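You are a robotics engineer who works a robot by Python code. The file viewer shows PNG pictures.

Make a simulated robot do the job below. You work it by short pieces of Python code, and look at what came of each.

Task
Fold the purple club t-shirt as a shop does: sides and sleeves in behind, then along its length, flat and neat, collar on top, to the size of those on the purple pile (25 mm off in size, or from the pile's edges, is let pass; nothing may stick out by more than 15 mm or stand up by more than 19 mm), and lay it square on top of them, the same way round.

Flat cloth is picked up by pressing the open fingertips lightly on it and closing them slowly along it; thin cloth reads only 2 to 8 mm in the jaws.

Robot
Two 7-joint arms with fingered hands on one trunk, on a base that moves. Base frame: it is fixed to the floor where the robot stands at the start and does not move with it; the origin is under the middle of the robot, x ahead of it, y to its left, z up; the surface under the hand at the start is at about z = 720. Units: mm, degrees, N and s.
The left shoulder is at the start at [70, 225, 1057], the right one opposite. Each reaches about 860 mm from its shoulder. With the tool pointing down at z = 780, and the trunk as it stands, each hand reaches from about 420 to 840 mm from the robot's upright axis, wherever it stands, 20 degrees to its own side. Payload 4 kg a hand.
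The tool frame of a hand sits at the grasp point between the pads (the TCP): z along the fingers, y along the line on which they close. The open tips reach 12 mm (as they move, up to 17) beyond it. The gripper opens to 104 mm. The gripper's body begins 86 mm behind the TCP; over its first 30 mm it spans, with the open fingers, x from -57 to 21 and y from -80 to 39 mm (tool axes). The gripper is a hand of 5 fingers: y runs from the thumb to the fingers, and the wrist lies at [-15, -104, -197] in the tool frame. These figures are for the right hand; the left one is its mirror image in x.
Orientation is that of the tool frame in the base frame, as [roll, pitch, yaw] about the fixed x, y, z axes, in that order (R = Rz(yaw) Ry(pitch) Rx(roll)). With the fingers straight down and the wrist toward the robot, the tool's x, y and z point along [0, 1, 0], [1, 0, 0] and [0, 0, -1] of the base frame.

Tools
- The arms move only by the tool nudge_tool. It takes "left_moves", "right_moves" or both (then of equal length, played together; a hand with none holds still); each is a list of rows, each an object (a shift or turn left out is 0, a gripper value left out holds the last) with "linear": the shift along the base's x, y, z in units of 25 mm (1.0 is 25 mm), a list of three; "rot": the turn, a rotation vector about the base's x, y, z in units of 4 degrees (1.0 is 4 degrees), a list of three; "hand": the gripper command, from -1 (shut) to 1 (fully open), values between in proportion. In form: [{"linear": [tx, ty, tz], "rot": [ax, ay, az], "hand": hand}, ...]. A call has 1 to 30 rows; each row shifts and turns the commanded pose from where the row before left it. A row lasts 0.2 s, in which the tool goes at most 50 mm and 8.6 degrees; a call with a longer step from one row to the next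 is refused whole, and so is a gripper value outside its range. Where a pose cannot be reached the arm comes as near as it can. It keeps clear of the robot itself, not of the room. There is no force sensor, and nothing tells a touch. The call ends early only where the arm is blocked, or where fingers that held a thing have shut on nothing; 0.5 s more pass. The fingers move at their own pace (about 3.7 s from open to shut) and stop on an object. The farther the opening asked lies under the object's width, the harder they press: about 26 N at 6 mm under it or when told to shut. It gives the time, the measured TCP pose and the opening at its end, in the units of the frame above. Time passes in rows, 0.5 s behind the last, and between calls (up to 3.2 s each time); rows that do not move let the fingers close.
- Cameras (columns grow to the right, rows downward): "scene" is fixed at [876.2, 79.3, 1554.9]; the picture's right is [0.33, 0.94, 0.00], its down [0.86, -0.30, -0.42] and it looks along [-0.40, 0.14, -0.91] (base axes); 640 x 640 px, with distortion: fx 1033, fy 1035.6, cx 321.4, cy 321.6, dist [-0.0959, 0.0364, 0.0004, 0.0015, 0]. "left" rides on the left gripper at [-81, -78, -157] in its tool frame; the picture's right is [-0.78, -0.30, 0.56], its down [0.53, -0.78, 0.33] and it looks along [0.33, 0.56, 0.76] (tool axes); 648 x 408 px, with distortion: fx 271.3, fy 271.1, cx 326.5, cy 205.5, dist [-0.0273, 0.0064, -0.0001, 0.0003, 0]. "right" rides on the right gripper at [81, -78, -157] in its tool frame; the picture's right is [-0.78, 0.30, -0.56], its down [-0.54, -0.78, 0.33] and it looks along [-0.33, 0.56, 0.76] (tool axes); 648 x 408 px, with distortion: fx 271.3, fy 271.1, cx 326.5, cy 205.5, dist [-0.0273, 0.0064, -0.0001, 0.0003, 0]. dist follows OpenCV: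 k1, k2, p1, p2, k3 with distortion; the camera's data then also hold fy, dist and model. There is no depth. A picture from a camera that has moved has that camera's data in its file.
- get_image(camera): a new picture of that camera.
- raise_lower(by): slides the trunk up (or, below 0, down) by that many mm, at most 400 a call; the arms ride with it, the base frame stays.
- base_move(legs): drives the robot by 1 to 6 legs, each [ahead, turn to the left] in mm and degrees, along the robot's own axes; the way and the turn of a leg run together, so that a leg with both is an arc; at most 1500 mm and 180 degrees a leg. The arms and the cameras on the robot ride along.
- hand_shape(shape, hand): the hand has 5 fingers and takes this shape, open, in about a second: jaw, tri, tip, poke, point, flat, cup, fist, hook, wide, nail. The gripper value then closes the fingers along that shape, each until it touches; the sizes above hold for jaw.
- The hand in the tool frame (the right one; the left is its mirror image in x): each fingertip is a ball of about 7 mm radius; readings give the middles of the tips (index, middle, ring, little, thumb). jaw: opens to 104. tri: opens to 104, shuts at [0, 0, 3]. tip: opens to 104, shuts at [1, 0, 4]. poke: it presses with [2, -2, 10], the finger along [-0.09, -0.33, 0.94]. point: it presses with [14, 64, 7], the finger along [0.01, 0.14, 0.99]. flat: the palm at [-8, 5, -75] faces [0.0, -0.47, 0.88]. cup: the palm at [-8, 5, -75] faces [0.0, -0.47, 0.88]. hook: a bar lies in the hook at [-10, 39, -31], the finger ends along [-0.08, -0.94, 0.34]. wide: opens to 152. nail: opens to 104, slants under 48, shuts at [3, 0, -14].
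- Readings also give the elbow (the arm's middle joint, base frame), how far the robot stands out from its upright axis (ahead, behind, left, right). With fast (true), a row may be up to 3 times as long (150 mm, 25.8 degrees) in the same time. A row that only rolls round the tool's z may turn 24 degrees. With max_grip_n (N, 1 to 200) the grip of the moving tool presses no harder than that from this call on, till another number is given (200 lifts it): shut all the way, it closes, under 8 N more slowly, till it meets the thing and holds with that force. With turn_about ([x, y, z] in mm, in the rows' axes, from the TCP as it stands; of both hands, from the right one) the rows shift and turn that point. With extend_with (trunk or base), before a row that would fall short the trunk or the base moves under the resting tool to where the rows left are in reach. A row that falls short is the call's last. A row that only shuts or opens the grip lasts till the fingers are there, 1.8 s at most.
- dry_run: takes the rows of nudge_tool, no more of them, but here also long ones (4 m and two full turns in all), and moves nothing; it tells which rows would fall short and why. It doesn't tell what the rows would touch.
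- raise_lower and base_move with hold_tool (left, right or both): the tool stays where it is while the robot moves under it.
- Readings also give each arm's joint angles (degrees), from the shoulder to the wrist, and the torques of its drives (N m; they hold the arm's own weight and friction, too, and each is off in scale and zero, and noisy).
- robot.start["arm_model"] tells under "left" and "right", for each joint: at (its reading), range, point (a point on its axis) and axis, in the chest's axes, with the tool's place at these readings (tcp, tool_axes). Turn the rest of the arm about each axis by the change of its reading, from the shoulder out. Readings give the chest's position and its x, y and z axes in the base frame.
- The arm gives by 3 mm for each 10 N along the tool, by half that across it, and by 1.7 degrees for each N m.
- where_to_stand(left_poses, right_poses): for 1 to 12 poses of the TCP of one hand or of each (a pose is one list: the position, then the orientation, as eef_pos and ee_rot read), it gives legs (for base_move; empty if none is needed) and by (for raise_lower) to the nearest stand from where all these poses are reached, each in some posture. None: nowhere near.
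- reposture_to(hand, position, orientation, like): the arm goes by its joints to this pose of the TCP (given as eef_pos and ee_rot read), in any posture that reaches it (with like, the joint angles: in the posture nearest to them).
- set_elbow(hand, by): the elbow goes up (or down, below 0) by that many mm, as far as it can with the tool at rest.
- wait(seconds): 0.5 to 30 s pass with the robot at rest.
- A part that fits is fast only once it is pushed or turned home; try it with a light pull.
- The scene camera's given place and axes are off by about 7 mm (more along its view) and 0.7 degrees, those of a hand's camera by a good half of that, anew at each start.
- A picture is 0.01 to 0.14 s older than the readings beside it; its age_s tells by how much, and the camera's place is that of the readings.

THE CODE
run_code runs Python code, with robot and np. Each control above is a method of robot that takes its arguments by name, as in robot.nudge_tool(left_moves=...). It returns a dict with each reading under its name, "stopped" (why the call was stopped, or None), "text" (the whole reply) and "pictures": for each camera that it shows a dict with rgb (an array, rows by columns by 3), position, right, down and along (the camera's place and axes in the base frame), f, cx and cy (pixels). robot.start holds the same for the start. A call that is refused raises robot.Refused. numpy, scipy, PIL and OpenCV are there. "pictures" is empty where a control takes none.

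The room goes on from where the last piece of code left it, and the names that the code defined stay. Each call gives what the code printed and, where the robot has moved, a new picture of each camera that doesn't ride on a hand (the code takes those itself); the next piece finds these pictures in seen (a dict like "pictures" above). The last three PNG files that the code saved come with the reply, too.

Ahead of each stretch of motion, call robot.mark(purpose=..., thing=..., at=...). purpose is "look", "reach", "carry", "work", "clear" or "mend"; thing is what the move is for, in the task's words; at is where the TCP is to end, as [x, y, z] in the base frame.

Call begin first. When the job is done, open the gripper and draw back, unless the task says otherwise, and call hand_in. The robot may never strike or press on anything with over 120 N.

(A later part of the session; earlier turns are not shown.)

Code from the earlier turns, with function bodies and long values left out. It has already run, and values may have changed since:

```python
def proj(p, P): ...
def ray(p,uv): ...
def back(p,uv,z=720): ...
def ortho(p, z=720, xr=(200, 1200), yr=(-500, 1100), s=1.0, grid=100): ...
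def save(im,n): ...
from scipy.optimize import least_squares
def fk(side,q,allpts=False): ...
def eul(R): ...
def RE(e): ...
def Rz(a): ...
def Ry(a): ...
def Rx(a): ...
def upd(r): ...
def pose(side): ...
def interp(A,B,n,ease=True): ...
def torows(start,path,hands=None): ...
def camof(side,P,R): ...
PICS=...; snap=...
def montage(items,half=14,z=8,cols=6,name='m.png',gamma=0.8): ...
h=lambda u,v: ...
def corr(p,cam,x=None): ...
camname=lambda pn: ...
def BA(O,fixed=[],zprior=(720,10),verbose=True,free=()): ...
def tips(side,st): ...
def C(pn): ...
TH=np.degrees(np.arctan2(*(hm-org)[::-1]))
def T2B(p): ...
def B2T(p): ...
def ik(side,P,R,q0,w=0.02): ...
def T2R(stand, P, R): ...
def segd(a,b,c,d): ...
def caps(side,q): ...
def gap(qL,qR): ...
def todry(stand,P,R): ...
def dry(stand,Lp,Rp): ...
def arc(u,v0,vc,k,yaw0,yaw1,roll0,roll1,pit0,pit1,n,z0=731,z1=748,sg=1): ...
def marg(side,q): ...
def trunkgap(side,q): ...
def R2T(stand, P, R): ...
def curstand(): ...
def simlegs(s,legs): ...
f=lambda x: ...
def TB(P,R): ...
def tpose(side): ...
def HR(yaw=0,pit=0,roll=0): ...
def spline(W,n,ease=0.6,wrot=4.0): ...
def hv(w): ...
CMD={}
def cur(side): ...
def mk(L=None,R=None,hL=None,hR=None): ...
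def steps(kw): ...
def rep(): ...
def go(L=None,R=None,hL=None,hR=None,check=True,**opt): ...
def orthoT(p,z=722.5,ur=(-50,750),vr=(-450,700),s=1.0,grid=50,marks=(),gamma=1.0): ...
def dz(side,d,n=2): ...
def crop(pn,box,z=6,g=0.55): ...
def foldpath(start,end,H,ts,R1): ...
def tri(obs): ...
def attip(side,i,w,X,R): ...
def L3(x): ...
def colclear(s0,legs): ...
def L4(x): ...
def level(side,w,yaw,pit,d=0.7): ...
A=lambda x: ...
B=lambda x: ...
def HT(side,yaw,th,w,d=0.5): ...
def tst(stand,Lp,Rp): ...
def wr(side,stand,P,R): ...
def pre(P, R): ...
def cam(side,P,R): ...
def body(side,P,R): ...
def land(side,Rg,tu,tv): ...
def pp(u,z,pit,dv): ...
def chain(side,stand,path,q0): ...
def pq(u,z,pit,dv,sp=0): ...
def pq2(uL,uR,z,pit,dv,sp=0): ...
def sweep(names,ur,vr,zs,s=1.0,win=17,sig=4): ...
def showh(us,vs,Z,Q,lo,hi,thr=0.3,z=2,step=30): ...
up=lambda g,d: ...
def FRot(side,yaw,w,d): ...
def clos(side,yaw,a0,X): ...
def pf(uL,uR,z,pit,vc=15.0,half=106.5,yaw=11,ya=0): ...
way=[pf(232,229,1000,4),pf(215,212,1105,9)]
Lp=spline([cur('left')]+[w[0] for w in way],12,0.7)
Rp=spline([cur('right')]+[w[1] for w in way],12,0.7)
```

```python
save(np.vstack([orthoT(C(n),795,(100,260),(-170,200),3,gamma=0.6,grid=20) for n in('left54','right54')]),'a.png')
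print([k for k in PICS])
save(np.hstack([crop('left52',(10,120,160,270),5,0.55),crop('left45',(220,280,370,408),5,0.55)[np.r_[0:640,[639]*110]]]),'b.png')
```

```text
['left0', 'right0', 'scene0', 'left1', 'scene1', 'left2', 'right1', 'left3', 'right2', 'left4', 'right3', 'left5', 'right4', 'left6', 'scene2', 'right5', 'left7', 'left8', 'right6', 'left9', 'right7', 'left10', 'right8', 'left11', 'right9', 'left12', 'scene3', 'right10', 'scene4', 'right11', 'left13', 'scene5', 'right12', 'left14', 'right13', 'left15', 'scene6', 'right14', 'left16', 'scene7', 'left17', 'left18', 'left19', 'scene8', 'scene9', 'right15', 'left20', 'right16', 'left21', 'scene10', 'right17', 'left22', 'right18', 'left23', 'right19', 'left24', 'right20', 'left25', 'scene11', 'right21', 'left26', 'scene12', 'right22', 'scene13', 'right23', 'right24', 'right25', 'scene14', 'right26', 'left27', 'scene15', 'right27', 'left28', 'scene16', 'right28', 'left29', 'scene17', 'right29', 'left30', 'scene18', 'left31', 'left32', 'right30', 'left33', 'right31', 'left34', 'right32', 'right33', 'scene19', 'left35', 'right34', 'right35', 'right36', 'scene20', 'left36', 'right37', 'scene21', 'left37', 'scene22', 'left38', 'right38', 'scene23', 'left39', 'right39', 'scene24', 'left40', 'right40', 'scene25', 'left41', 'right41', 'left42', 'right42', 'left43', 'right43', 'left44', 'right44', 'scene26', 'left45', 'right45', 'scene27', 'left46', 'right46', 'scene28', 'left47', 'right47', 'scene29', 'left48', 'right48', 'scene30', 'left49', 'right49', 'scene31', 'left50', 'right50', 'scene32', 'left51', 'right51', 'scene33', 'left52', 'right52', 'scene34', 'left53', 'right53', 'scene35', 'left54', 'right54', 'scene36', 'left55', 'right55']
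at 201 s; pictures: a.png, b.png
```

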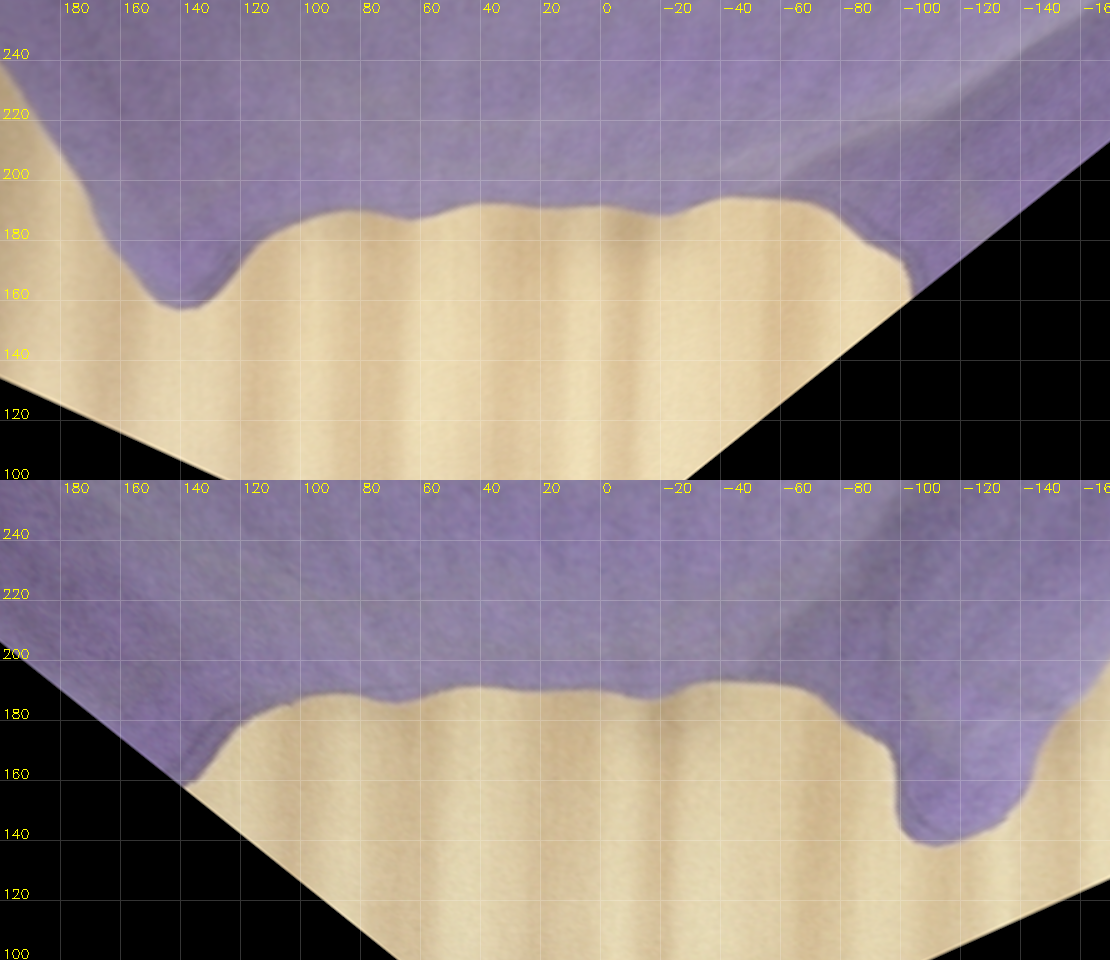

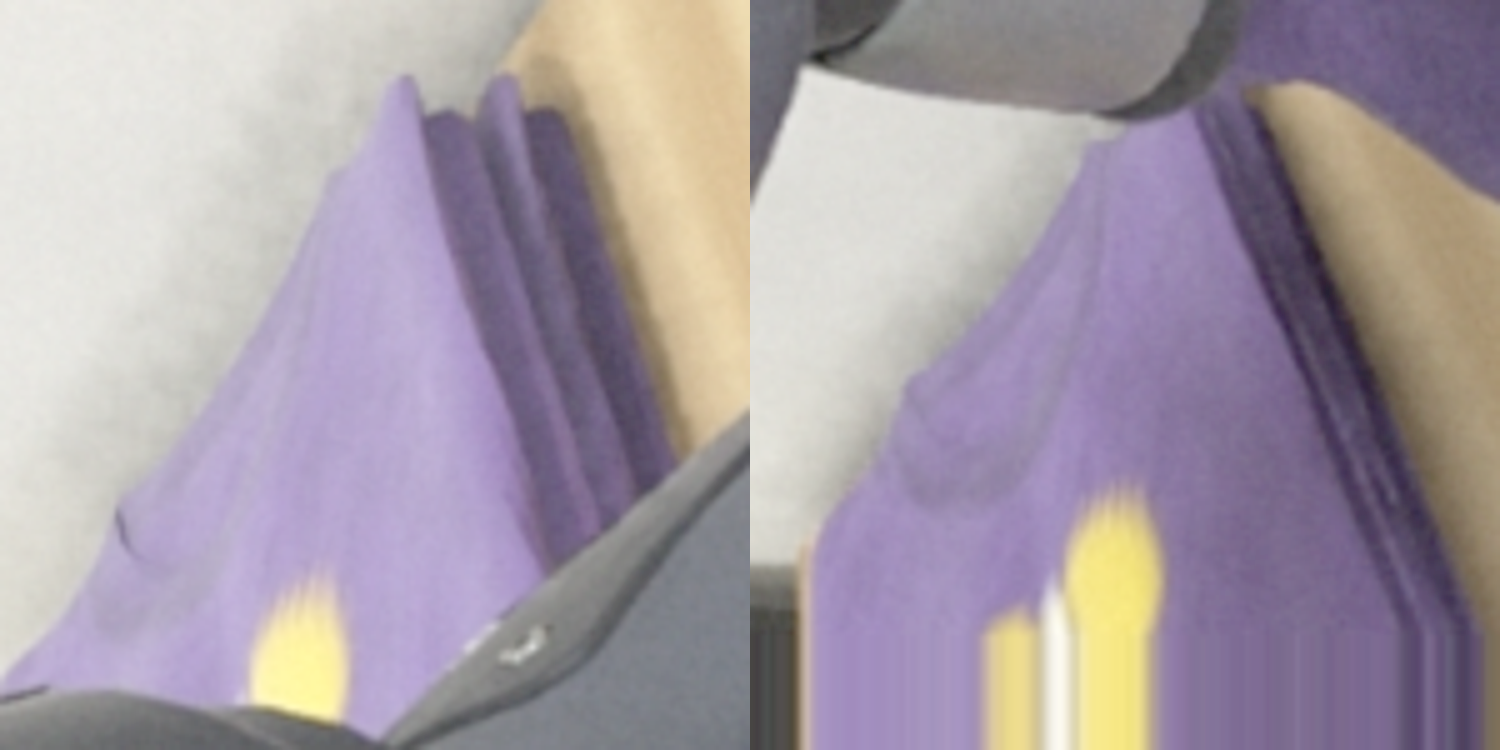

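```python
def fakecam(side,P,R,ref):
    c=dict(C(ref)); P0,R0_=tpose(side); M=Rz(TH)@R@R0_.T@Rz(-TH)
    c['position']=T2B(P)+M@(c['position']-T2B(P0))
    for k in('right','down','along'): c[k]=M@c[k]
    return c
for pit in(9,25,40,55):
    L,R=pf(213,213,1105,pit)
    pts=np.array([[170,145,805],[195,100,815],[195,15,815],[195,-70,815],[160,-115,810]])
    print(pit,proj(fakecam('left',*L,'left54'),T2B(pts)).round().tolist(),proj(fakecam('right',*R,'right54'),T2B(pts)).round().tolist())
for S4 in[(-115,290,14,1057),(-120,330,10,1057),(-130,380,6,1057)]:
    way=[pf(560,560,1105,45,436),pf(675,675,1090,55,436),pf(675,675,1040,55,436),pf(520,520,930,48,436),pf(362,362,790,42,436),pf(320,320,790,42,436)]
    for i,s in enumerate(('left','right')): print(s,[int(wr(s,S4,*w[i])[0]) for w in way],wr(s,S4,*way[-1][i])[1])
    tst(S4,[w[0] for w in way],[w[1] for w in way])
```

```text
9 [[464.0, 357.0], [477.0, 320.0], [531.0, 282.0], [591.0, 239.0], [660.0, 236.0]] [[5.0, 228.0], [62.0, 235.0], [122.0, 278.0], [176.0, 317.0], [184.0, 361.0]]
25 [[511.0, 429.0], [525.0, 381.0], [595.0, 338.0], [675.0, 289.0], [-10000.0, -10000.0]] [[-114.0, 279.0], [-22.0, 284.0], [58.0, 334.0], [128.0, 377.0], [137.0, 435.0]]
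40 [[572.0, 535.0], [588.0, 465.0], [690.0, 416.0], [-10000.0, -10000.0], [-10000.0, -10000.0]] [[-10000.0, -10000.0], [-10000.0, -10000.0], [-36.0, 411.0], [65.0, 460.0], [73.0, 546.0]]
55 [[-10000.0, -10000.0], [-10000.0, -10000.0], [-10000.0, -10000.0], [-10000.0, -10000.0], [-10000.0, -10000.0]] [[-10000.0, -10000.0], [-10000.0, -10000.0], [-10000.0, -10000.0], [-10000.0, -10000.0], [-10000.0, -10000.0]]
left [470, 565, 561, 418, 323, 291] [ 292.  223. -187.]
right [417, 499, 495, 371, 316, 299] [ 224.  -51. -187.]
[-115  290   14 1057] OK
left [456, 551, 547, 404, 310, 278] [ 274.  203. -187.]
right [419, 504, 501, 370, 306, 285] [ 225.  -75. -187.]
[-120  330   10 1057] OK
left [451, 546, 542, 399, 307, 275] [ 264.  170. -187.]
right [426, 515, 511, 375, 300, 274] [ 234. -110. -187.]
[-130  380    6 1057] OK
at 201 s; pictures: scene
```

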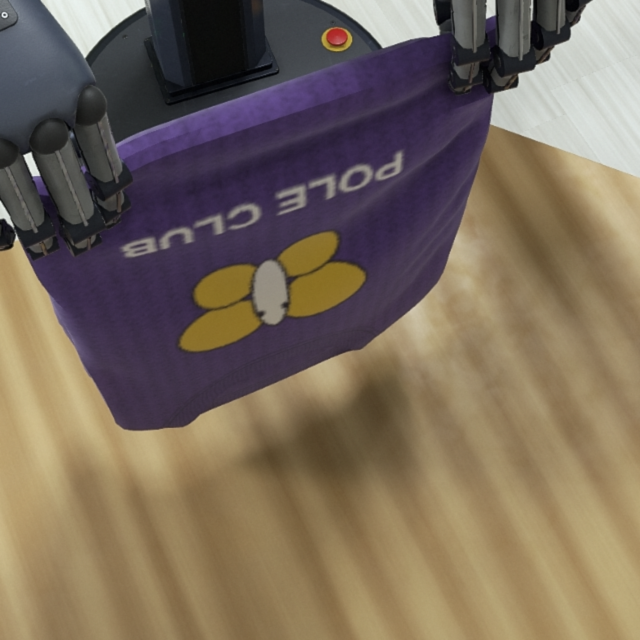

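```python
S=curstand(); tgt=np.array([-138,298,12])
f=lambda x: np.r_[simlegs(S,[[x[0],x[1]],[x[2],x[3]]])-tgt,0.05*(x[0]-95)]
x=least_squares(f,[90,40,180,-20]).x; legs=[[round(x[0]),round(x[1],1)],[round(x[2]),round(x[3],1)]]; print(legs,colclear(S,legs))
robot.mark(purpose='carry',thing='purple club t-shirt',at=T2B([478,321,1105]).tolist())
r=upd(robot.base_move(legs=legs)); CMD.clear(); rep()
snap('scene','scene37',False);snap('left','left56'); snap('right','right56')
```

```text
[-291.  216.   44.]
[-138.  298.   12.]
[[95, np.float64(50.5)], [176, np.float64(-32.0)]] -161.2585117900938
left [ 448.2  413.6 1104.6]  w 9.9 q [101.8, 12.9, -64.4, 85.1, 55.9, -99.3, 56.6] tq [14.63, 0.52, 4.98, -1.2, -0.94, 0.44, 0.05] elb [ 186.  648. 1132.]
   tips [[463.3, 409.1, 1103.0], [461.1, 424.8, 1102.3], [453.3, 443.3, 1106.4], [450.5, 457.7, 1119.2], [444.5, 410.5, 1104.2]]
right [ 509.5  209.5 1104.6]  w 4.5 q [97.5, 43.5, -58.9, 90.1, 72.3, -86.3, 25.2] tq [17.39, -0.74, 6.82, -0.16, -0.55, 0.83, -0.03] elb [ 260.  -72. 1100.]
   tips [[517.9, 222.5, 1102.0], [525.5, 205.4, 1101.9], [529.0, 188.0, 1105.8], [532.8, 175.3, 1119.5], [503.6, 210.9, 1103.2]]
t 205.1 stand [-134.   298.7   11.2 1057.3] stopped None
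at 206 s; pictures: scene, left.png, right.png
```

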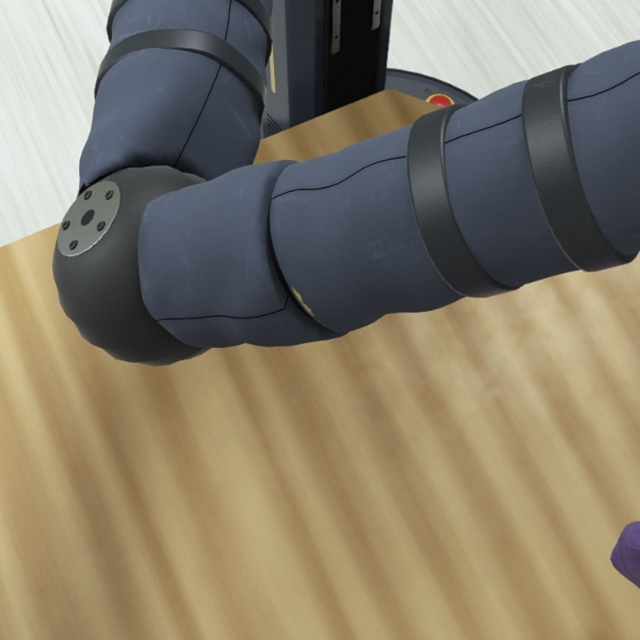

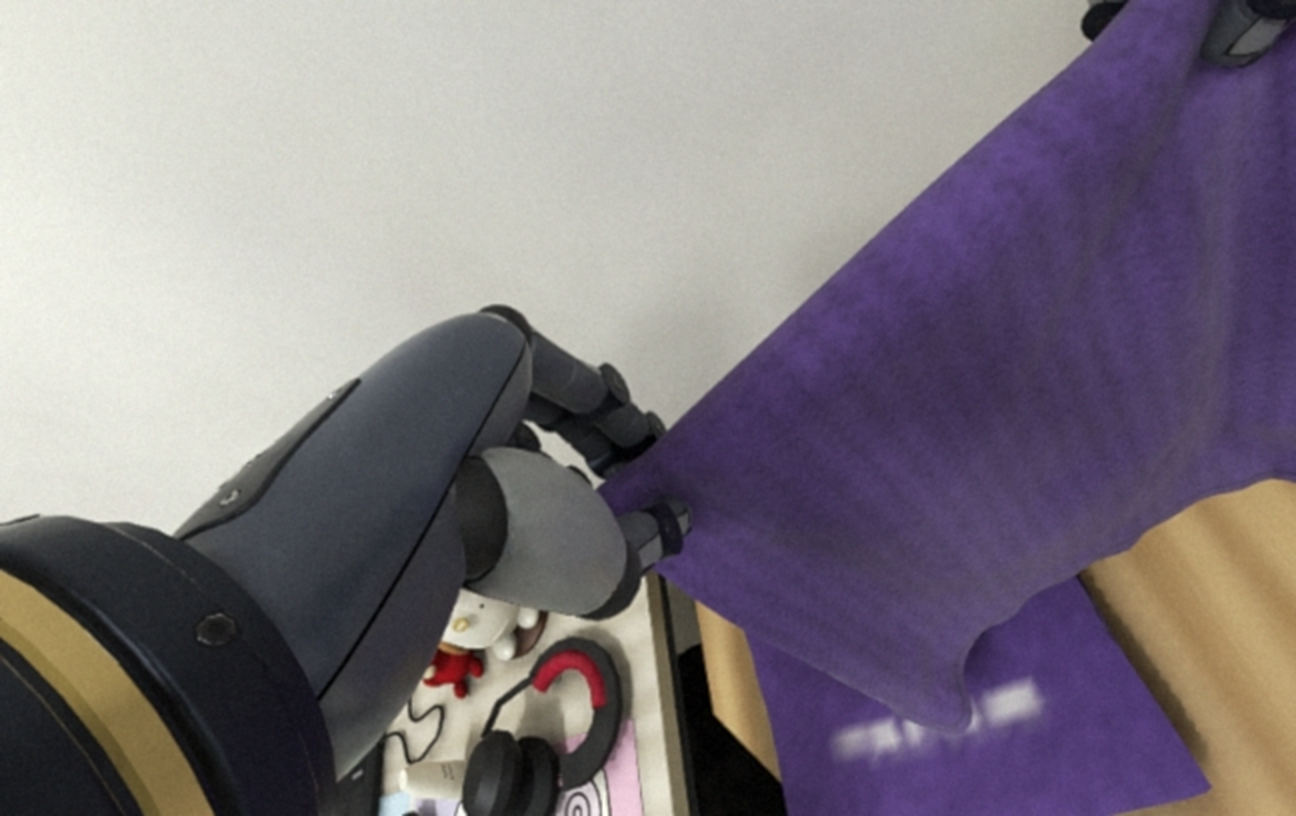

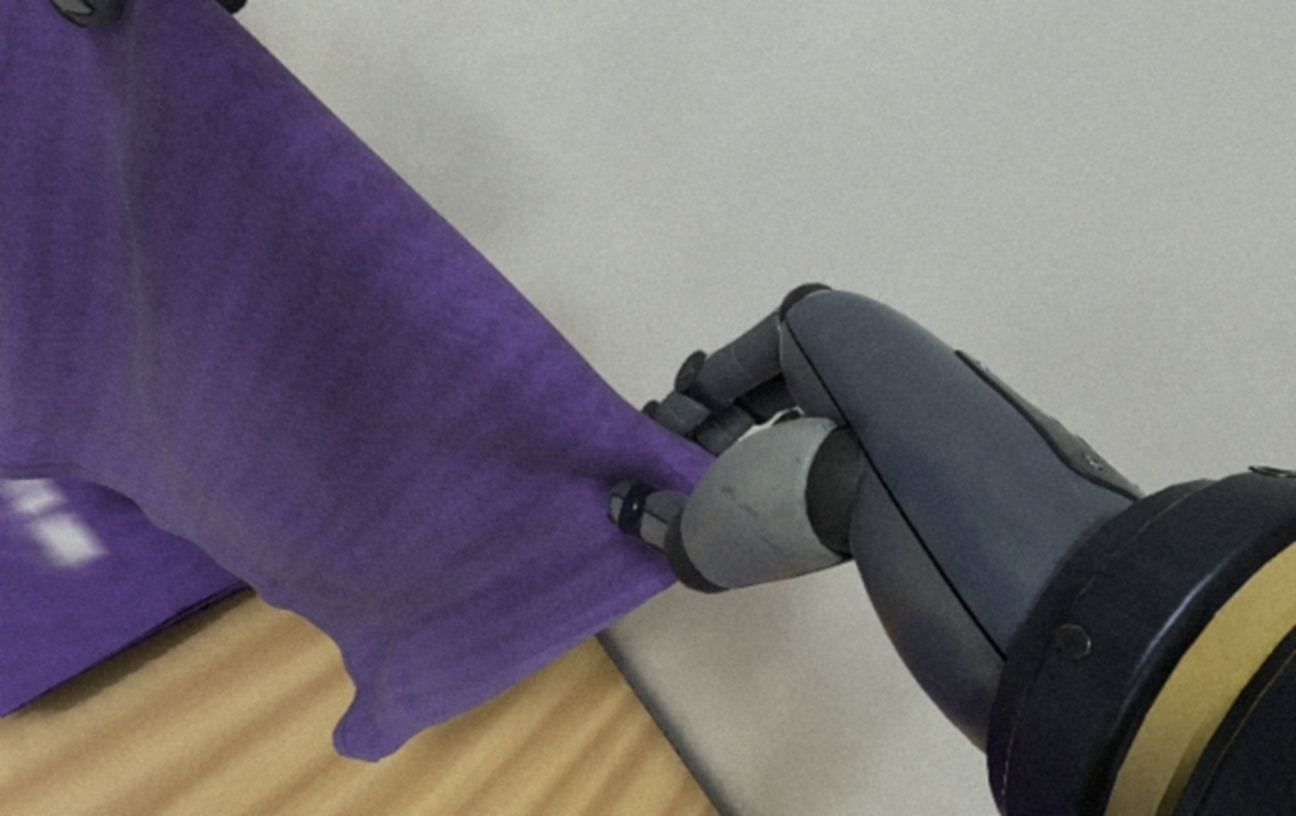

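```python
pile=[(339,299),(332,571),(657,304),(651,578)]
save(np.hstack([orthoT(C(n),754,(300,720),(240,640),1.8,gamma=0.6,grid=20,marks=pile) for n in('left56','right56')]),'a.png')
print(B2T(back(C('left56'),[h(1209,790),h(1080,578),h(786,812),h(745,632)],754)).round(1))
```

```text
[[338.1 301.3 754. ]
 [465.4 300.1 754. ]
 [361.4 571.5 754. ]
 [506.  573.3 754. ]]
at 206 s; pictures: a.png
```

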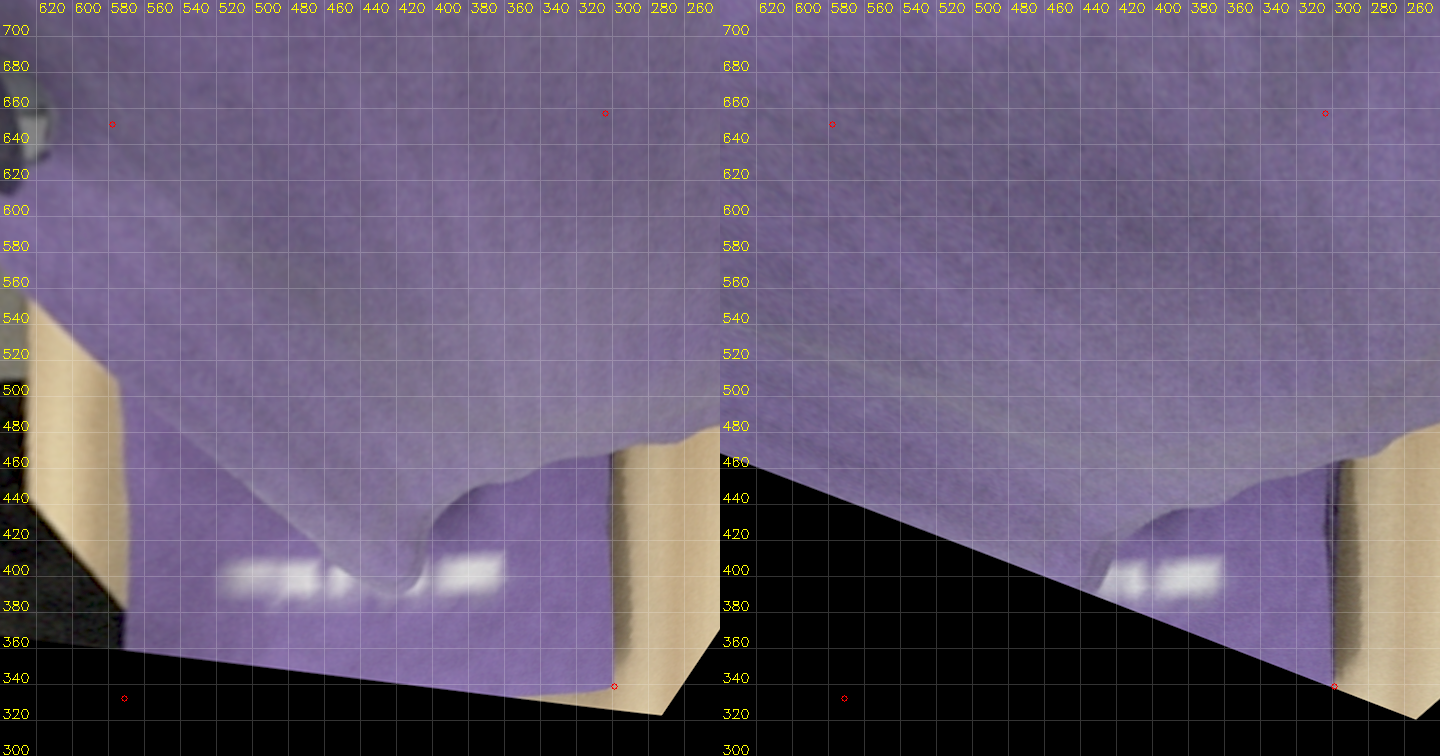

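```python
e=pf(600,600,1100,27,441,109,11,1)
Lp=spline([cur('left'),e[0]],14,0.9); Rp=spline([cur('right'),e[1]],14,0.9)
print([round(np.linalg.norm(a[0]-b[0])) for a,b in zip(Lp,Rp)],[round(np.linalg.norm(body('left',*a)-body('right',*b))) for a,b in zip(Lp,Rp)])
robot.mark(purpose='carry',thing='purple club t-shirt',at=T2B([362,329,785]).tolist())
r=go(Lp,Rp)
snap('left','left57'); snap('right','right57')
save(np.hstack([orthoT(C(n),810,(480,720),(260,620),2,gamma=0.6,grid=20) for n in('left57','right57')]),'a.png')
```

```text
[213, 213, 213, 213, 213, 213, 214, 214, 215, 216, 217, 217, 218, 218] [74, 74, 73, 73, 73, 74, 74, 75, 75, 76, 77, 78, 78, 78]
{'left_moves': (np.float64(21.7), np.float64(2.6), 14), 'right_moves': (np.float64(16.5), np.float64(2.6), 14)}
left [ 598.1  550.2 1100.1] err [0.  0.2 0.1] [ 0.  -0.  -0.3] w 9.9 q [93.6, 22.2, -61.4, 64.6, 55.6, -58.8, 17.7] tq [17.65, 0.93, 4.73, 0.8, -0.74, 1.08, 0.06] elb [ 169.  699. 1087.]
   tips [[612.0, 543.9, 1104.0], [613.6, 557.3, 1102.8], [609.9, 576.1, 1105.9], [607.7, 591.8, 1118.7], [594.8, 548.6, 1098.3]]
right [ 601.3  332.7 1100.4] err [-0.6  0.7  0.4] [-0.   0.1 -0.1] w 4.6 q [96.7, 22.8, -68.5, 78.0, 38.7, -77.1, 47.9] tq [21.2, 0.79, 6.73, 0.19, -1.14, 0.45, -0.07] elb [ 299.   43. 1101.]
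   tips [[613.2, 342.8, 1101.6], [615.6, 325.2, 1103.2], [612.8, 306.5, 1105.3], [608.7, 293.2, 1118.2], [596.8, 334.9, 1097.4]]
t 210.1 stand [-134.   298.7   11.2 1057.5] stopped None
at 210 s; pictures: scene, left.png, right.png, a.png
```

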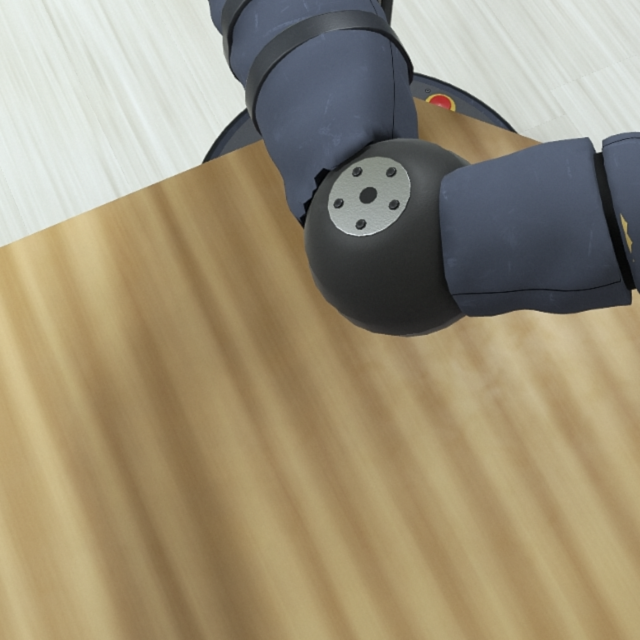

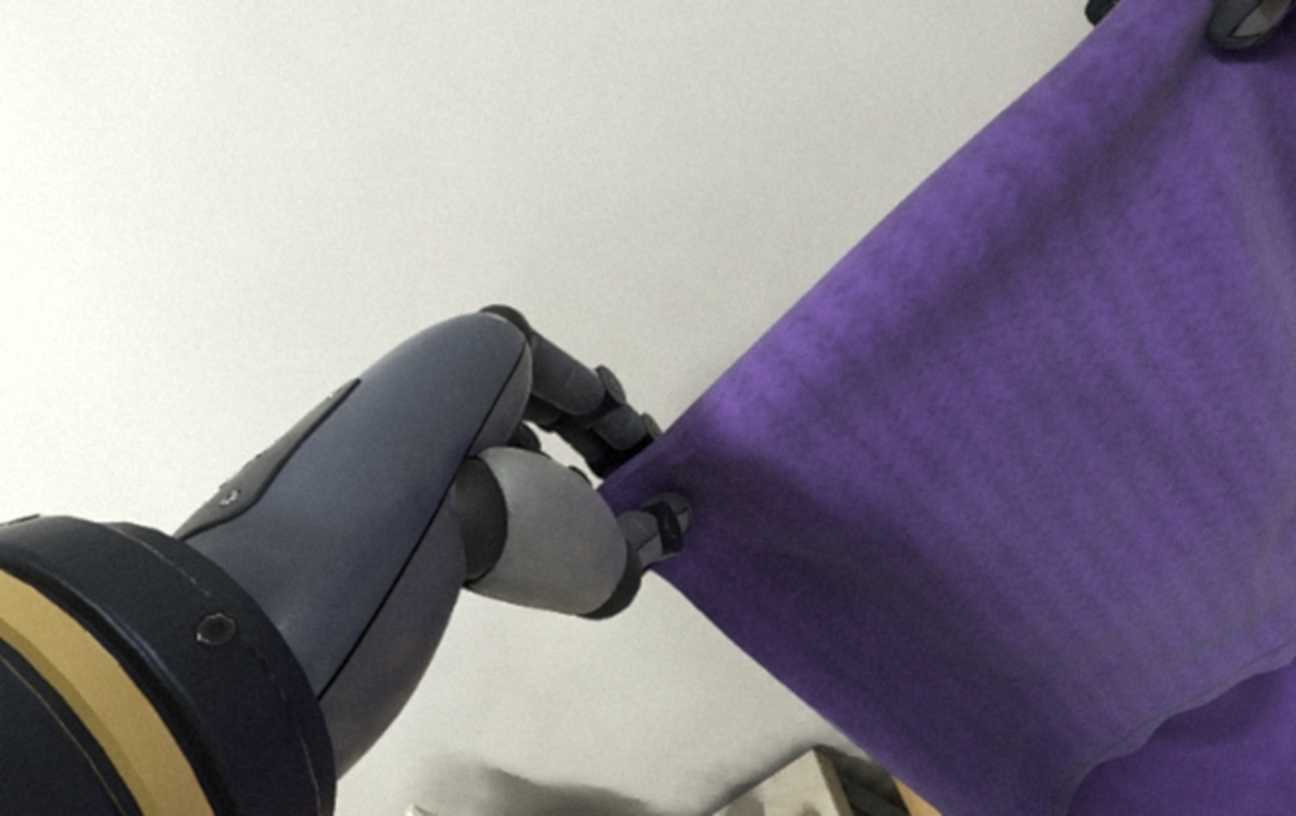

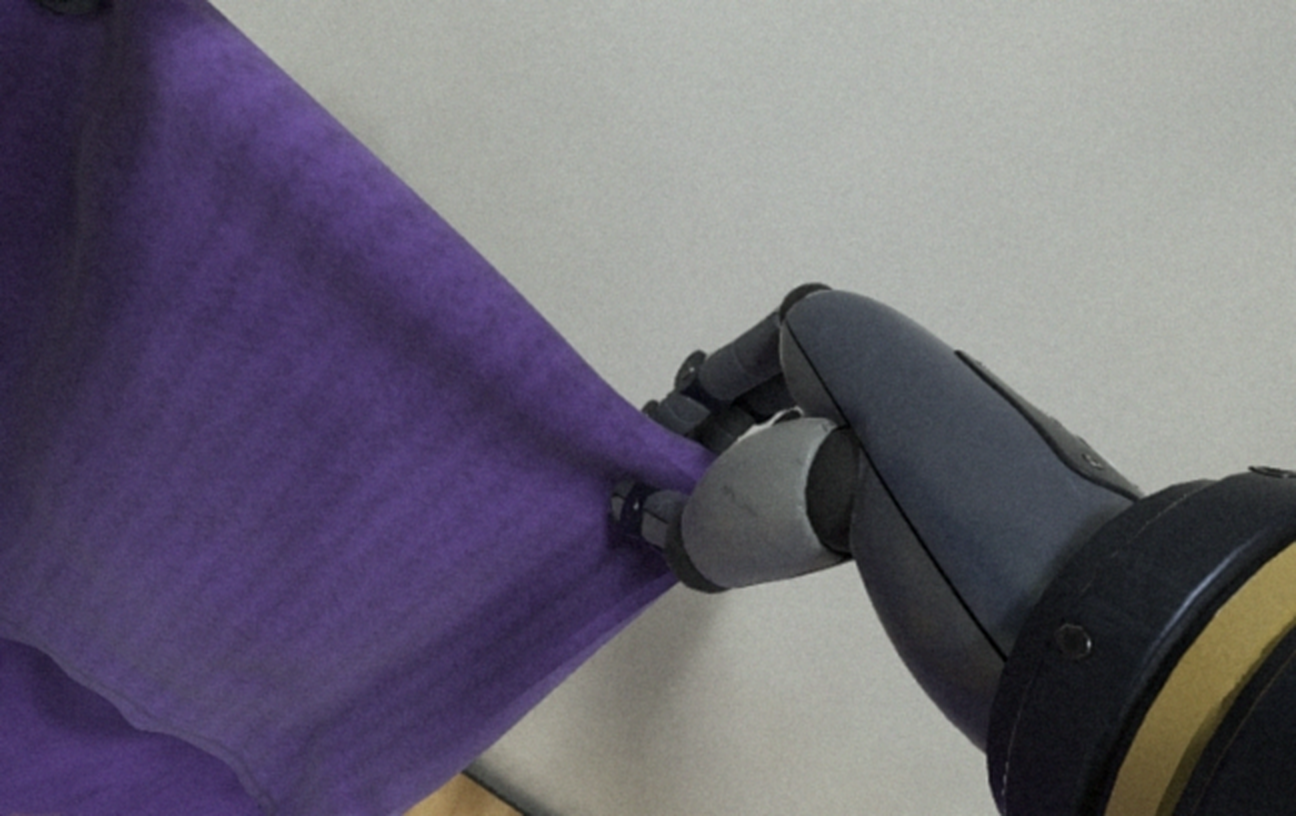

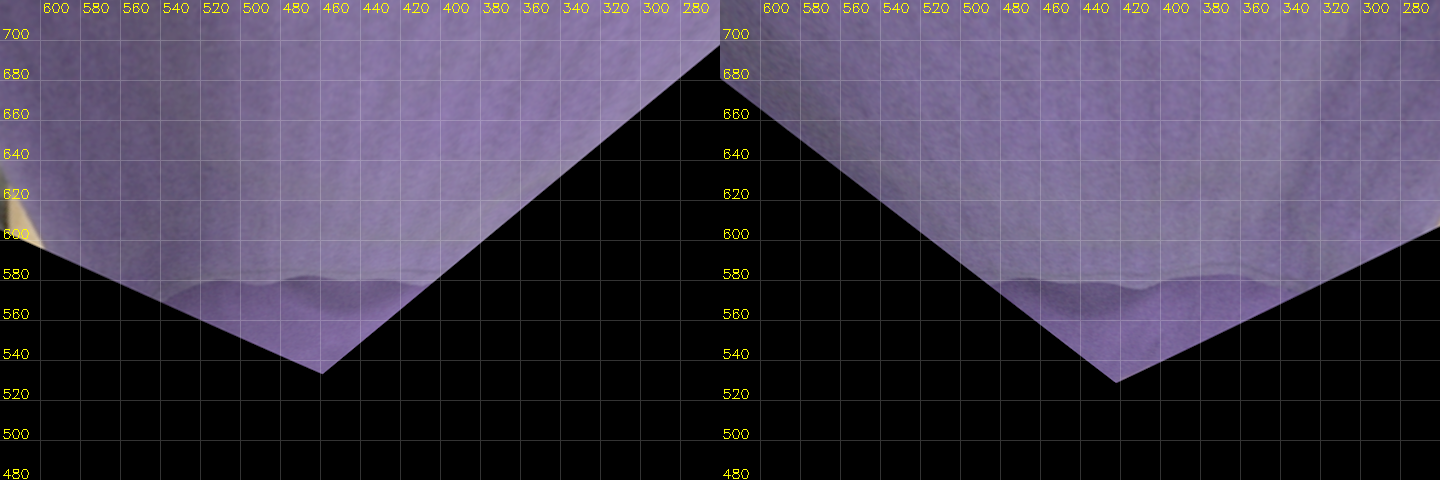

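```python
def simchain(rows,u0,z0,filt='2',damp=0.5,ell=22,L=305,floor=True,mu=0.6,wall=712,T_extra=0.7,N=16):
    # rows: list of (u,z) at 0.2 s; 2-D chain with bending, clamped loosely at the top
    dt=0.00025; ds=L/N; X=np.c_[np.full(N+1,float(u0)),z0-ds*np.arange(N+1)]; V=np.zeros_like(X)
    pts=np.array([(u0,z0)]+list(rows),float); tt=0.2*np.arange(len(pts)); g=9810.; B=g*ell**3; k=g*L*400/ds
    a=pts[0].copy(); b=a.copy(); out=[]
    for i in range(int((tt[-1]+T_extra)/dt)):
        t=i*dt; ts=np.floor(t/0.1)*0.1 if filt!='d' else t-0.15
        c=np.array([np.interp(ts,tt,pts[:,0]),np.interp(ts,tt,pts[:,1])])
        if filt=='1': b+=(c-b)*dt/0.2
        elif filt=='2': a+=(c-a)*dt/0.1; b+=(a-b)*dt/0.1
        else: a+=(c-a)*dt/0.05; b+=(a-b)*dt/0.05
        V[0]=(b-X[0])/dt; X[0]=b
        D=np.diff(X,axis=0); l=np.linalg.norm(D,axis=1); e=D/l[:,None]; rv=(np.diff(V,axis=0)*e).sum(1)
        Tn=(k*(l-ds)+8000*rv)[:,None]*e; F=np.zeros_like(X); F[:-1]+=Tn; F[1:]-=Tn
        K=(X[2:]-2*X[1:-1]+X[:-2])+0.01*(V[2:]-2*V[1:-1]+V[:-2]); K*=B/ds**3; F[2:]-=K; F[1:-1]+=2*K; F[:-2]-=K
        m=np.full(N+1,ds); m[-1]/=2; A=F/m[:,None]; A[:,1]-=g; A-=damp*V
        V[1:]+=A[1:]*dt
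        if floor:
            c_=(X[:,1]<=754)&(V[:,1]<0); dv=-V[:,1]*c_; V[:,1]+=dv; V[:,0]-=np.sign(V[:,0])*np.minimum(np.abs(V[:,0]),mu*dv)
        w=(X[:,0]>=wall)&(V[:,0]>0); V[w,0]=0
        X[1:]+=V[1:]*dt
        if i%400==0: d=X[-1]-X[-3]; out.append((t,*X[0],*X[-1],np.degrees(np.arctan2(d[0],-d[1]))))
    return np.array(out)
rows=[(618,1100),(652,1098),(680,1090),(650,1056),(616,1022),(584,990),(556,962),(534,940),(520,926)]
import time; t0=time.time()
for filt,damp in(('2',0.5),('1',2.5),('d',0.5)):
    o=simchain(rows,600,1100,filt,damp,L=297); print(filt,damp); print(np.round(o[3:19],1).tolist(),o[-1].round())
print(time.time()-t0)
```

```text
2 0.5
[[0.3, 607.8, 1100.0, 600.0, 802.6, 0.2], [0.4, 617.1, 1099.7, 599.5, 802.7, -4.7], [0.5, 630.0, 1099.1, 607.0, 802.6, -5.1], [0.6, 644.3, 1097.5, 622.6, 801.0, -5.6], [0.7, 658.6, 1094.8, 646.7, 797.8, -4.1], [0.8, 665.1, 1088.0, 676.3, 790.9, 1.7], [0.9, 662.0, 1076.6, 701.1, 781.9, 3.0], [1.0, 652.2, 1062.3, 712.0, 771.2, 7.7], [1.1, 638.7, 1046.5, 699.4, 755.9, 18.9], [1.2, 623.5, 1030.3, 683.2, 754.0, 58.6], [1.3, 607.8, 1014.2, 660.9, 754.0, 80.6], [1.4, 592.4, 998.6, 650.8, 754.0, 89.9], [1.5, 577.7, 983.7, 650.8, 754.0, 89.9], [1.6, 564.1, 970.1, 650.8, 754.0, 89.9], [1.7, 551.7, 957.7, 650.8, 754.0, 89.9], [1.8, 541.1, 947.1, 650.8, 754.0, 89.9]] [  2. 520. 926. 651. 754.  90.]
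1 2.5
[[0.3, 609.2, 1100.0, 600.0, 802.7, -0.0], [0.4, 619.4, 1099.6, 600.4, 802.8, -4.7], [0.5, 632.3, 1099.0, 608.8, 802.5, -3.4], [0.6, 645.5, 1097.0, 621.4, 800.6, -5.9], [0.7, 659.1, 1094.2, 641.2, 797.4, -4.2], [0.8, 661.4, 1085.9, 663.4, 788.5, -0.4], [0.9, 656.9, 1074.1, 682.0, 778.0, -1.1], [1.0, 647.5, 1060.2, 696.9, 767.5, 15.7], [1.1, 635.1, 1045.2, 687.2, 754.0, 16.9], [1.2, 621.3, 1029.8, 681.7, 754.0, 59.4], [1.3, 606.6, 1014.1, 674.4, 754.0, 79.1], [1.4, 592.2, 999.1, 673.5, 754.0, 88.5], [1.5, 577.9, 984.5, 673.4, 754.0, 90.0], [1.6, 564.9, 971.3, 673.4, 754.0, 90.0], [1.7, 552.8, 959.0, 673.4, 754.0, 90.0], [1.8, 542.6, 948.7, 673.4, 754.0, 90.0]] [  2. 521. 927. 673. 754.  90.]
d 0.5
[[0.3, 605.7, 1100.0, 600.0, 802.6, -0.0], [0.4, 614.2, 1099.9, 599.8, 802.8, -0.7], [0.5, 627.6, 1099.4, 600.6, 803.3, -8.9], [0.6, 643.6, 1098.3, 616.9, 802.2, -4.9], [0.7, 658.7, 1095.6, 640.5, 798.9, -5.8], [0.8, 671.5, 1091.2, 673.0, 794.0, -1.0], [0.9, 668.8, 1079.8, 705.6, 784.9, 6.9], [1.0, 656.6, 1064.1, 711.4, 773.3, -0.7], [1.1, 641.1, 1047.4, 710.2, 759.1, 23.4], [1.2, 624.4, 1030.5, 688.3, 754.0, 56.8], [1.3, 608.0, 1014.0, 658.7, 754.0, 80.3], [1.4, 592.0, 998.0, 644.9, 754.0, 90.0], [1.5, 577.2, 983.2, 644.9, 754.0, 90.0], [1.6, 563.1, 969.1, 644.9, 754.0, 90.0], [1.7, 550.8, 956.8, 644.9, 754.0, 90.0], [1.8, 539.7, 945.7, 644.9, 754.0, 90.0]] [  2. 520. 926. 645. 754.  90.]
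2.538182020187378
at 210 s; pictures: none, as the robot has not moved
```

```python
def summ(rows):
    for filt,damp in(('2',0.5),('1',2.0),('d',0.5)):
        o=simchain(rows,600,1100,filt,damp,L=297,wall=707); k=np.argmax(o[:,4]<=757)
        fw=o[(o[:,3]<665)&(o[:,0]<0.95)]
        print('  ',filt,'hand max',o[:,1].max().round(),'tip max',o[:,3].max().round(),'touch',o[k-1:k+2][:,[0,1,3,4,5]].round(1).tolist(),'end',o[-1,3].round(),'min collar z fwd',(fw[:,4].min()-24).round())
cands={'A':[(632,1100),(668,1094),(650,1072),(622,1032),(604,992),(580,964),(556,942),(540,928)],
'B':[(630,1100),(672,1096),(644,1066),(622,1022),(602,988),(578,963),(556,942),(540,928)],
'C':[(612,1100),(646,1099),(674,1088),(640,1052),(620,1008),(596,980),(570,956),(548,935),(538,926)],
'D':[(622,1100),(664,1097),(664,1082),(628,1046),(614,1002),(592,976),(568,954),(548,935),(538,926)],
'E':[(590,1100),(612,1100),(656,1098),(668,1084),(632,1048),(616,1004),(592,976),(568,954),(548,935),(538,926)]}
for k,v in cands.items(): print(k); summ(v)
```

```text
A
   2 hand max 654.0 tip max 705.0 touch [[0.9, 639.3, 703.8, 768.0, 13.6], [1.0, 628.7, 689.1, 753.9, 35.8], [1.1, 618.6, 669.6, 753.9, 72.0]] end 655.0 min collar z fwd 772.0
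   1 hand max 650.0 tip max 688.0 touch [[0.9, 635.7, 684.4, 762.7, 9.9], [1.0, 626.7, 675.6, 754.0, 40.3], [1.1, 617.8, 671.8, 754.0, 72.1]] end 670.0 min collar z fwd 763.0
   d hand max 660.0 tip max 707.0 touch [[0.9, 642.2, 706.9, 770.7, 9.9], [1.0, 629.1, 693.1, 754.0, 26.3], [1.1, 618.0, 672.6, 754.0, 69.2]] end 646.0 min collar z fwd 775.0
B
   2 hand max 654.0 tip max 707.0 touch [[0.9, 637.2, 703.9, 762.0, 16.6], [1.0, 627.2, 689.3, 754.0, 55.9], [1.1, 617.1, 670.7, 754.0, 79.1]] end 662.0 min collar z fwd 773.0
   1 hand max 651.0 tip max 691.0 touch [[0.8, 642.2, 691.5, 774.1, 17.6], [0.9, 634.2, 685.6, 756.5, 12.7], [1.0, 625.5, 678.8, 754.0, 58.4]] end 672.0 min collar z fwd 761.0
   d hand max 661.0 tip max 707.0 touch [[0.9, 638.7, 707.0, 764.7, 11.6], [1.0, 627.5, 695.7, 754.0, 51.5], [1.1, 617.1, 671.8, 754.0, 80.2]] end 656.0 min collar z fwd 777.0
C
   2 hand max 659.0 tip max 707.0 touch [[1.0, 645.3, 707.0, 767.1, 10.2], [1.1, 635.3, 701.9, 754.0, 39.7], [1.2, 624.6, 683.1, 754.0, 73.6]] end 668.0 min collar z fwd 765.0
   1 hand max 655.0 tip max 694.0 touch [[1.0, 641.5, 694.0, 763.2, 18.0], [1.1, 633.0, 687.3, 754.0, 47.6], [1.2, 623.2, 680.9, 754.0, 73.4]] end 679.0 min collar z fwd 763.0
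   d hand max 665.0 tip max 707.0 touch [[1.0, 648.1, 706.6, 770.6, -0.6], [1.1, 635.7, 706.6, 754.0, 24.9], [1.2, 625.0, 679.1, 754.0, 76.0]] end 653.0 min collar z fwd 769.0
D
   2 hand max 657.0 tip max 707.0 touch [[1.0, 636.4, 701.6, 762.2, 17.9], [1.1, 626.9, 684.9, 753.9, 56.3], [1.2, 617.6, 662.7, 753.9, 81.3]] end 656.0 min collar z fwd 770.0
   1 hand max 655.0 tip max 689.0 touch [[0.9, 642.2, 689.0, 772.9, 6.6], [1.0, 633.8, 683.8, 756.9, 14.6], [1.1, 626.0, 671.0, 754.0, 59.7]] end 663.0 min collar z fwd 768.0
   d hand max 663.0 tip max 707.0 touch [[1.0, 637.1, 703.2, 764.6, 11.0], [1.1, 625.7, 690.2, 754.0, 48.0], [1.2, 617.5, 658.1, 754.0, 81.6]] end 642.0 min collar z fwd 772.0
E
   2 hand max 656.0 tip max 707.0 touch [[1.2, 639.3, 706.8, 764.4, 12.4], [1.3, 629.7, 694.2, 754.0, 48.8], [1.4, 619.7, 668.6, 754.0, 79.2]] end 655.0 min collar z fwd 771.0
   1 hand max 653.0 tip max 694.0 touch [[1.2, 636.1, 694.3, 760.6, 18.6], [1.3, 628.2, 683.4, 754.0, 54.7], [1.4, 618.7, 673.8, 754.0, 78.8]] end 673.0 min collar z fwd 770.0
   d hand max 663.0 tip max 707.0 touch [[1.2, 640.9, 706.9, 767.6, 1.9], [1.3, 629.1, 703.7, 754.0, 38.5], [1.4, 620.0, 673.3, 754.0, 79.4]] end 650.0 min collar z fwd 774.0
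at 210 s; pictures: none, as the robot has not moved
```

```python
rowsC=[(612,1100),(646,1099),(672,1089),(639,1053),(620,1009),(596,980),(570,956),(546,935),(528,920),(520,913)]
pits=[29,33,36,37,37,37,37,37,37,37]
vc=lambda u:441+(u-650)*0.0135
W_=[pf(u,u,z,p,vc(u),109,11,1) for (u,z),p in zip(rowsC,pits)]
Lp=[w[0] for w in W_]; Rp=[w[1] for w in W_]
kn=np.array([[6,20,6],[-11,20,6],[-28,18,4],[6,37,-12],[-30,37,-14],[6,52,-35],[-31,52,-38],[-47,48,-50]])
print([round(float((b[0]+kn@b[1].T)[:,0].max())) for b in Rp])
d=robot.dry_run(**mk(Lp,Rp)); print(steps(mk(Lp,Rp)),d['text'][:500],[k for k in d])
```

```text
[646, 676, 700, 666, 647, 623, 597, 573, 555, 547]
{'left_moves': (np.float64(48.8), np.float64(4.0), 10), 'right_moves': (np.float64(48.8), np.float64(4.0), 10)} every row is in reach
left fingertips at the last pose, as now bent (base frame): [[833.0, 724.0, 919.0], [832.0, 738.0, 920.0], [825.0, 756.0, 921.0], [819.0, 770.0, 933.0], [816.0, 728.0, 911.0]]
right fingertips at the last pose, as now bent (base frame): [[858.0, 524.0, 916.0], [862.0, 507.0, 919.0], [862.0, 489.0, 920.0], [857.0, 475.0, 933.0], [844.0, 515.0, 910.0]] ['stopped', 'text', 'every row is in reach', 'left fingertips at the last pose, as now bent (base frame)', 'right fingertips at the last pose, as now bent (base frame)', 'pictures']
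at 210 s; pictures: scene
```

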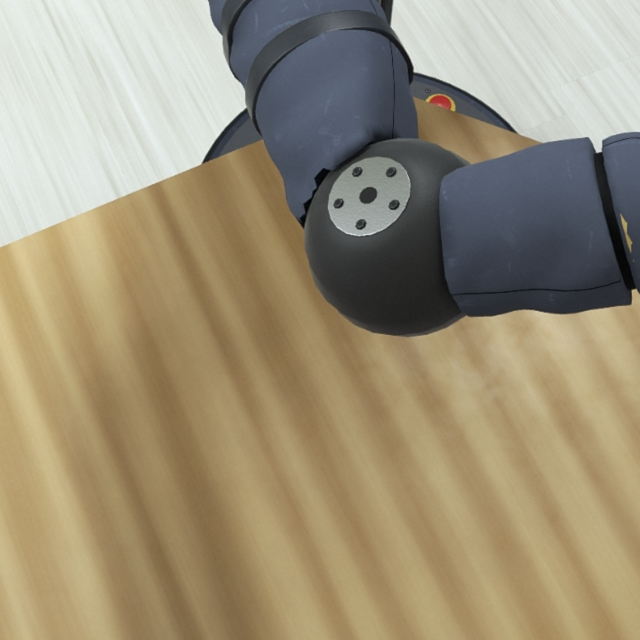

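```python
robot.mark(purpose='carry',thing='purple club t-shirt (onto the purple pile)',at=T2B([362,329,785]).tolist())
r=go(Lp,Rp,check=False)
snap('left','left58'); snap('right','right58')
```

```text
{'left_moves': (np.float64(48.8), np.float64(4.0), 10), 'right_moves': (np.float64(48.8), np.float64(4.0), 10)}
left [517.1 548.2 913.7] err [-1.  -0.1  0.7] [-0.  -0.1 -0.1] w 9.9 q [61.9, 39.3, -60.2, 101.3, 19.6, -47.3, 44.8] tq [13.84, 2.89, 5.84, 1.68, -0.97, 0.69, 0.06] elb [ 83. 771. 941.]
   tips [[530.1, 541.9, 919.9], [531.9, 555.2, 919.1], [527.6, 574.0, 921.5], [523.1, 589.7, 933.8], [514.2, 546.5, 911.3]]
right [521.  330.9 913.8] err [-0.9  0.6  0.8] [ 0.1 -0.1 -0.1] w 4.5 q [74.9, 32.8, -80.2, 108.8, 6.1, -79.9, 74.5] tq [16.96, 0.84, 7.19, 0.73, -1.23, 0.04, -0.03] elb [280. -15. 986.]
   tips [[534.0, 340.7, 917.0], [534.6, 323.3, 919.1], [531.5, 304.6, 920.5], [525.2, 291.3, 932.5], [518.0, 333.4, 909.2]]
t 212.7 stand [-134.   298.7   11.2 1057.4] stopped None
at 213 s; pictures: scene, left.png, right.png
```

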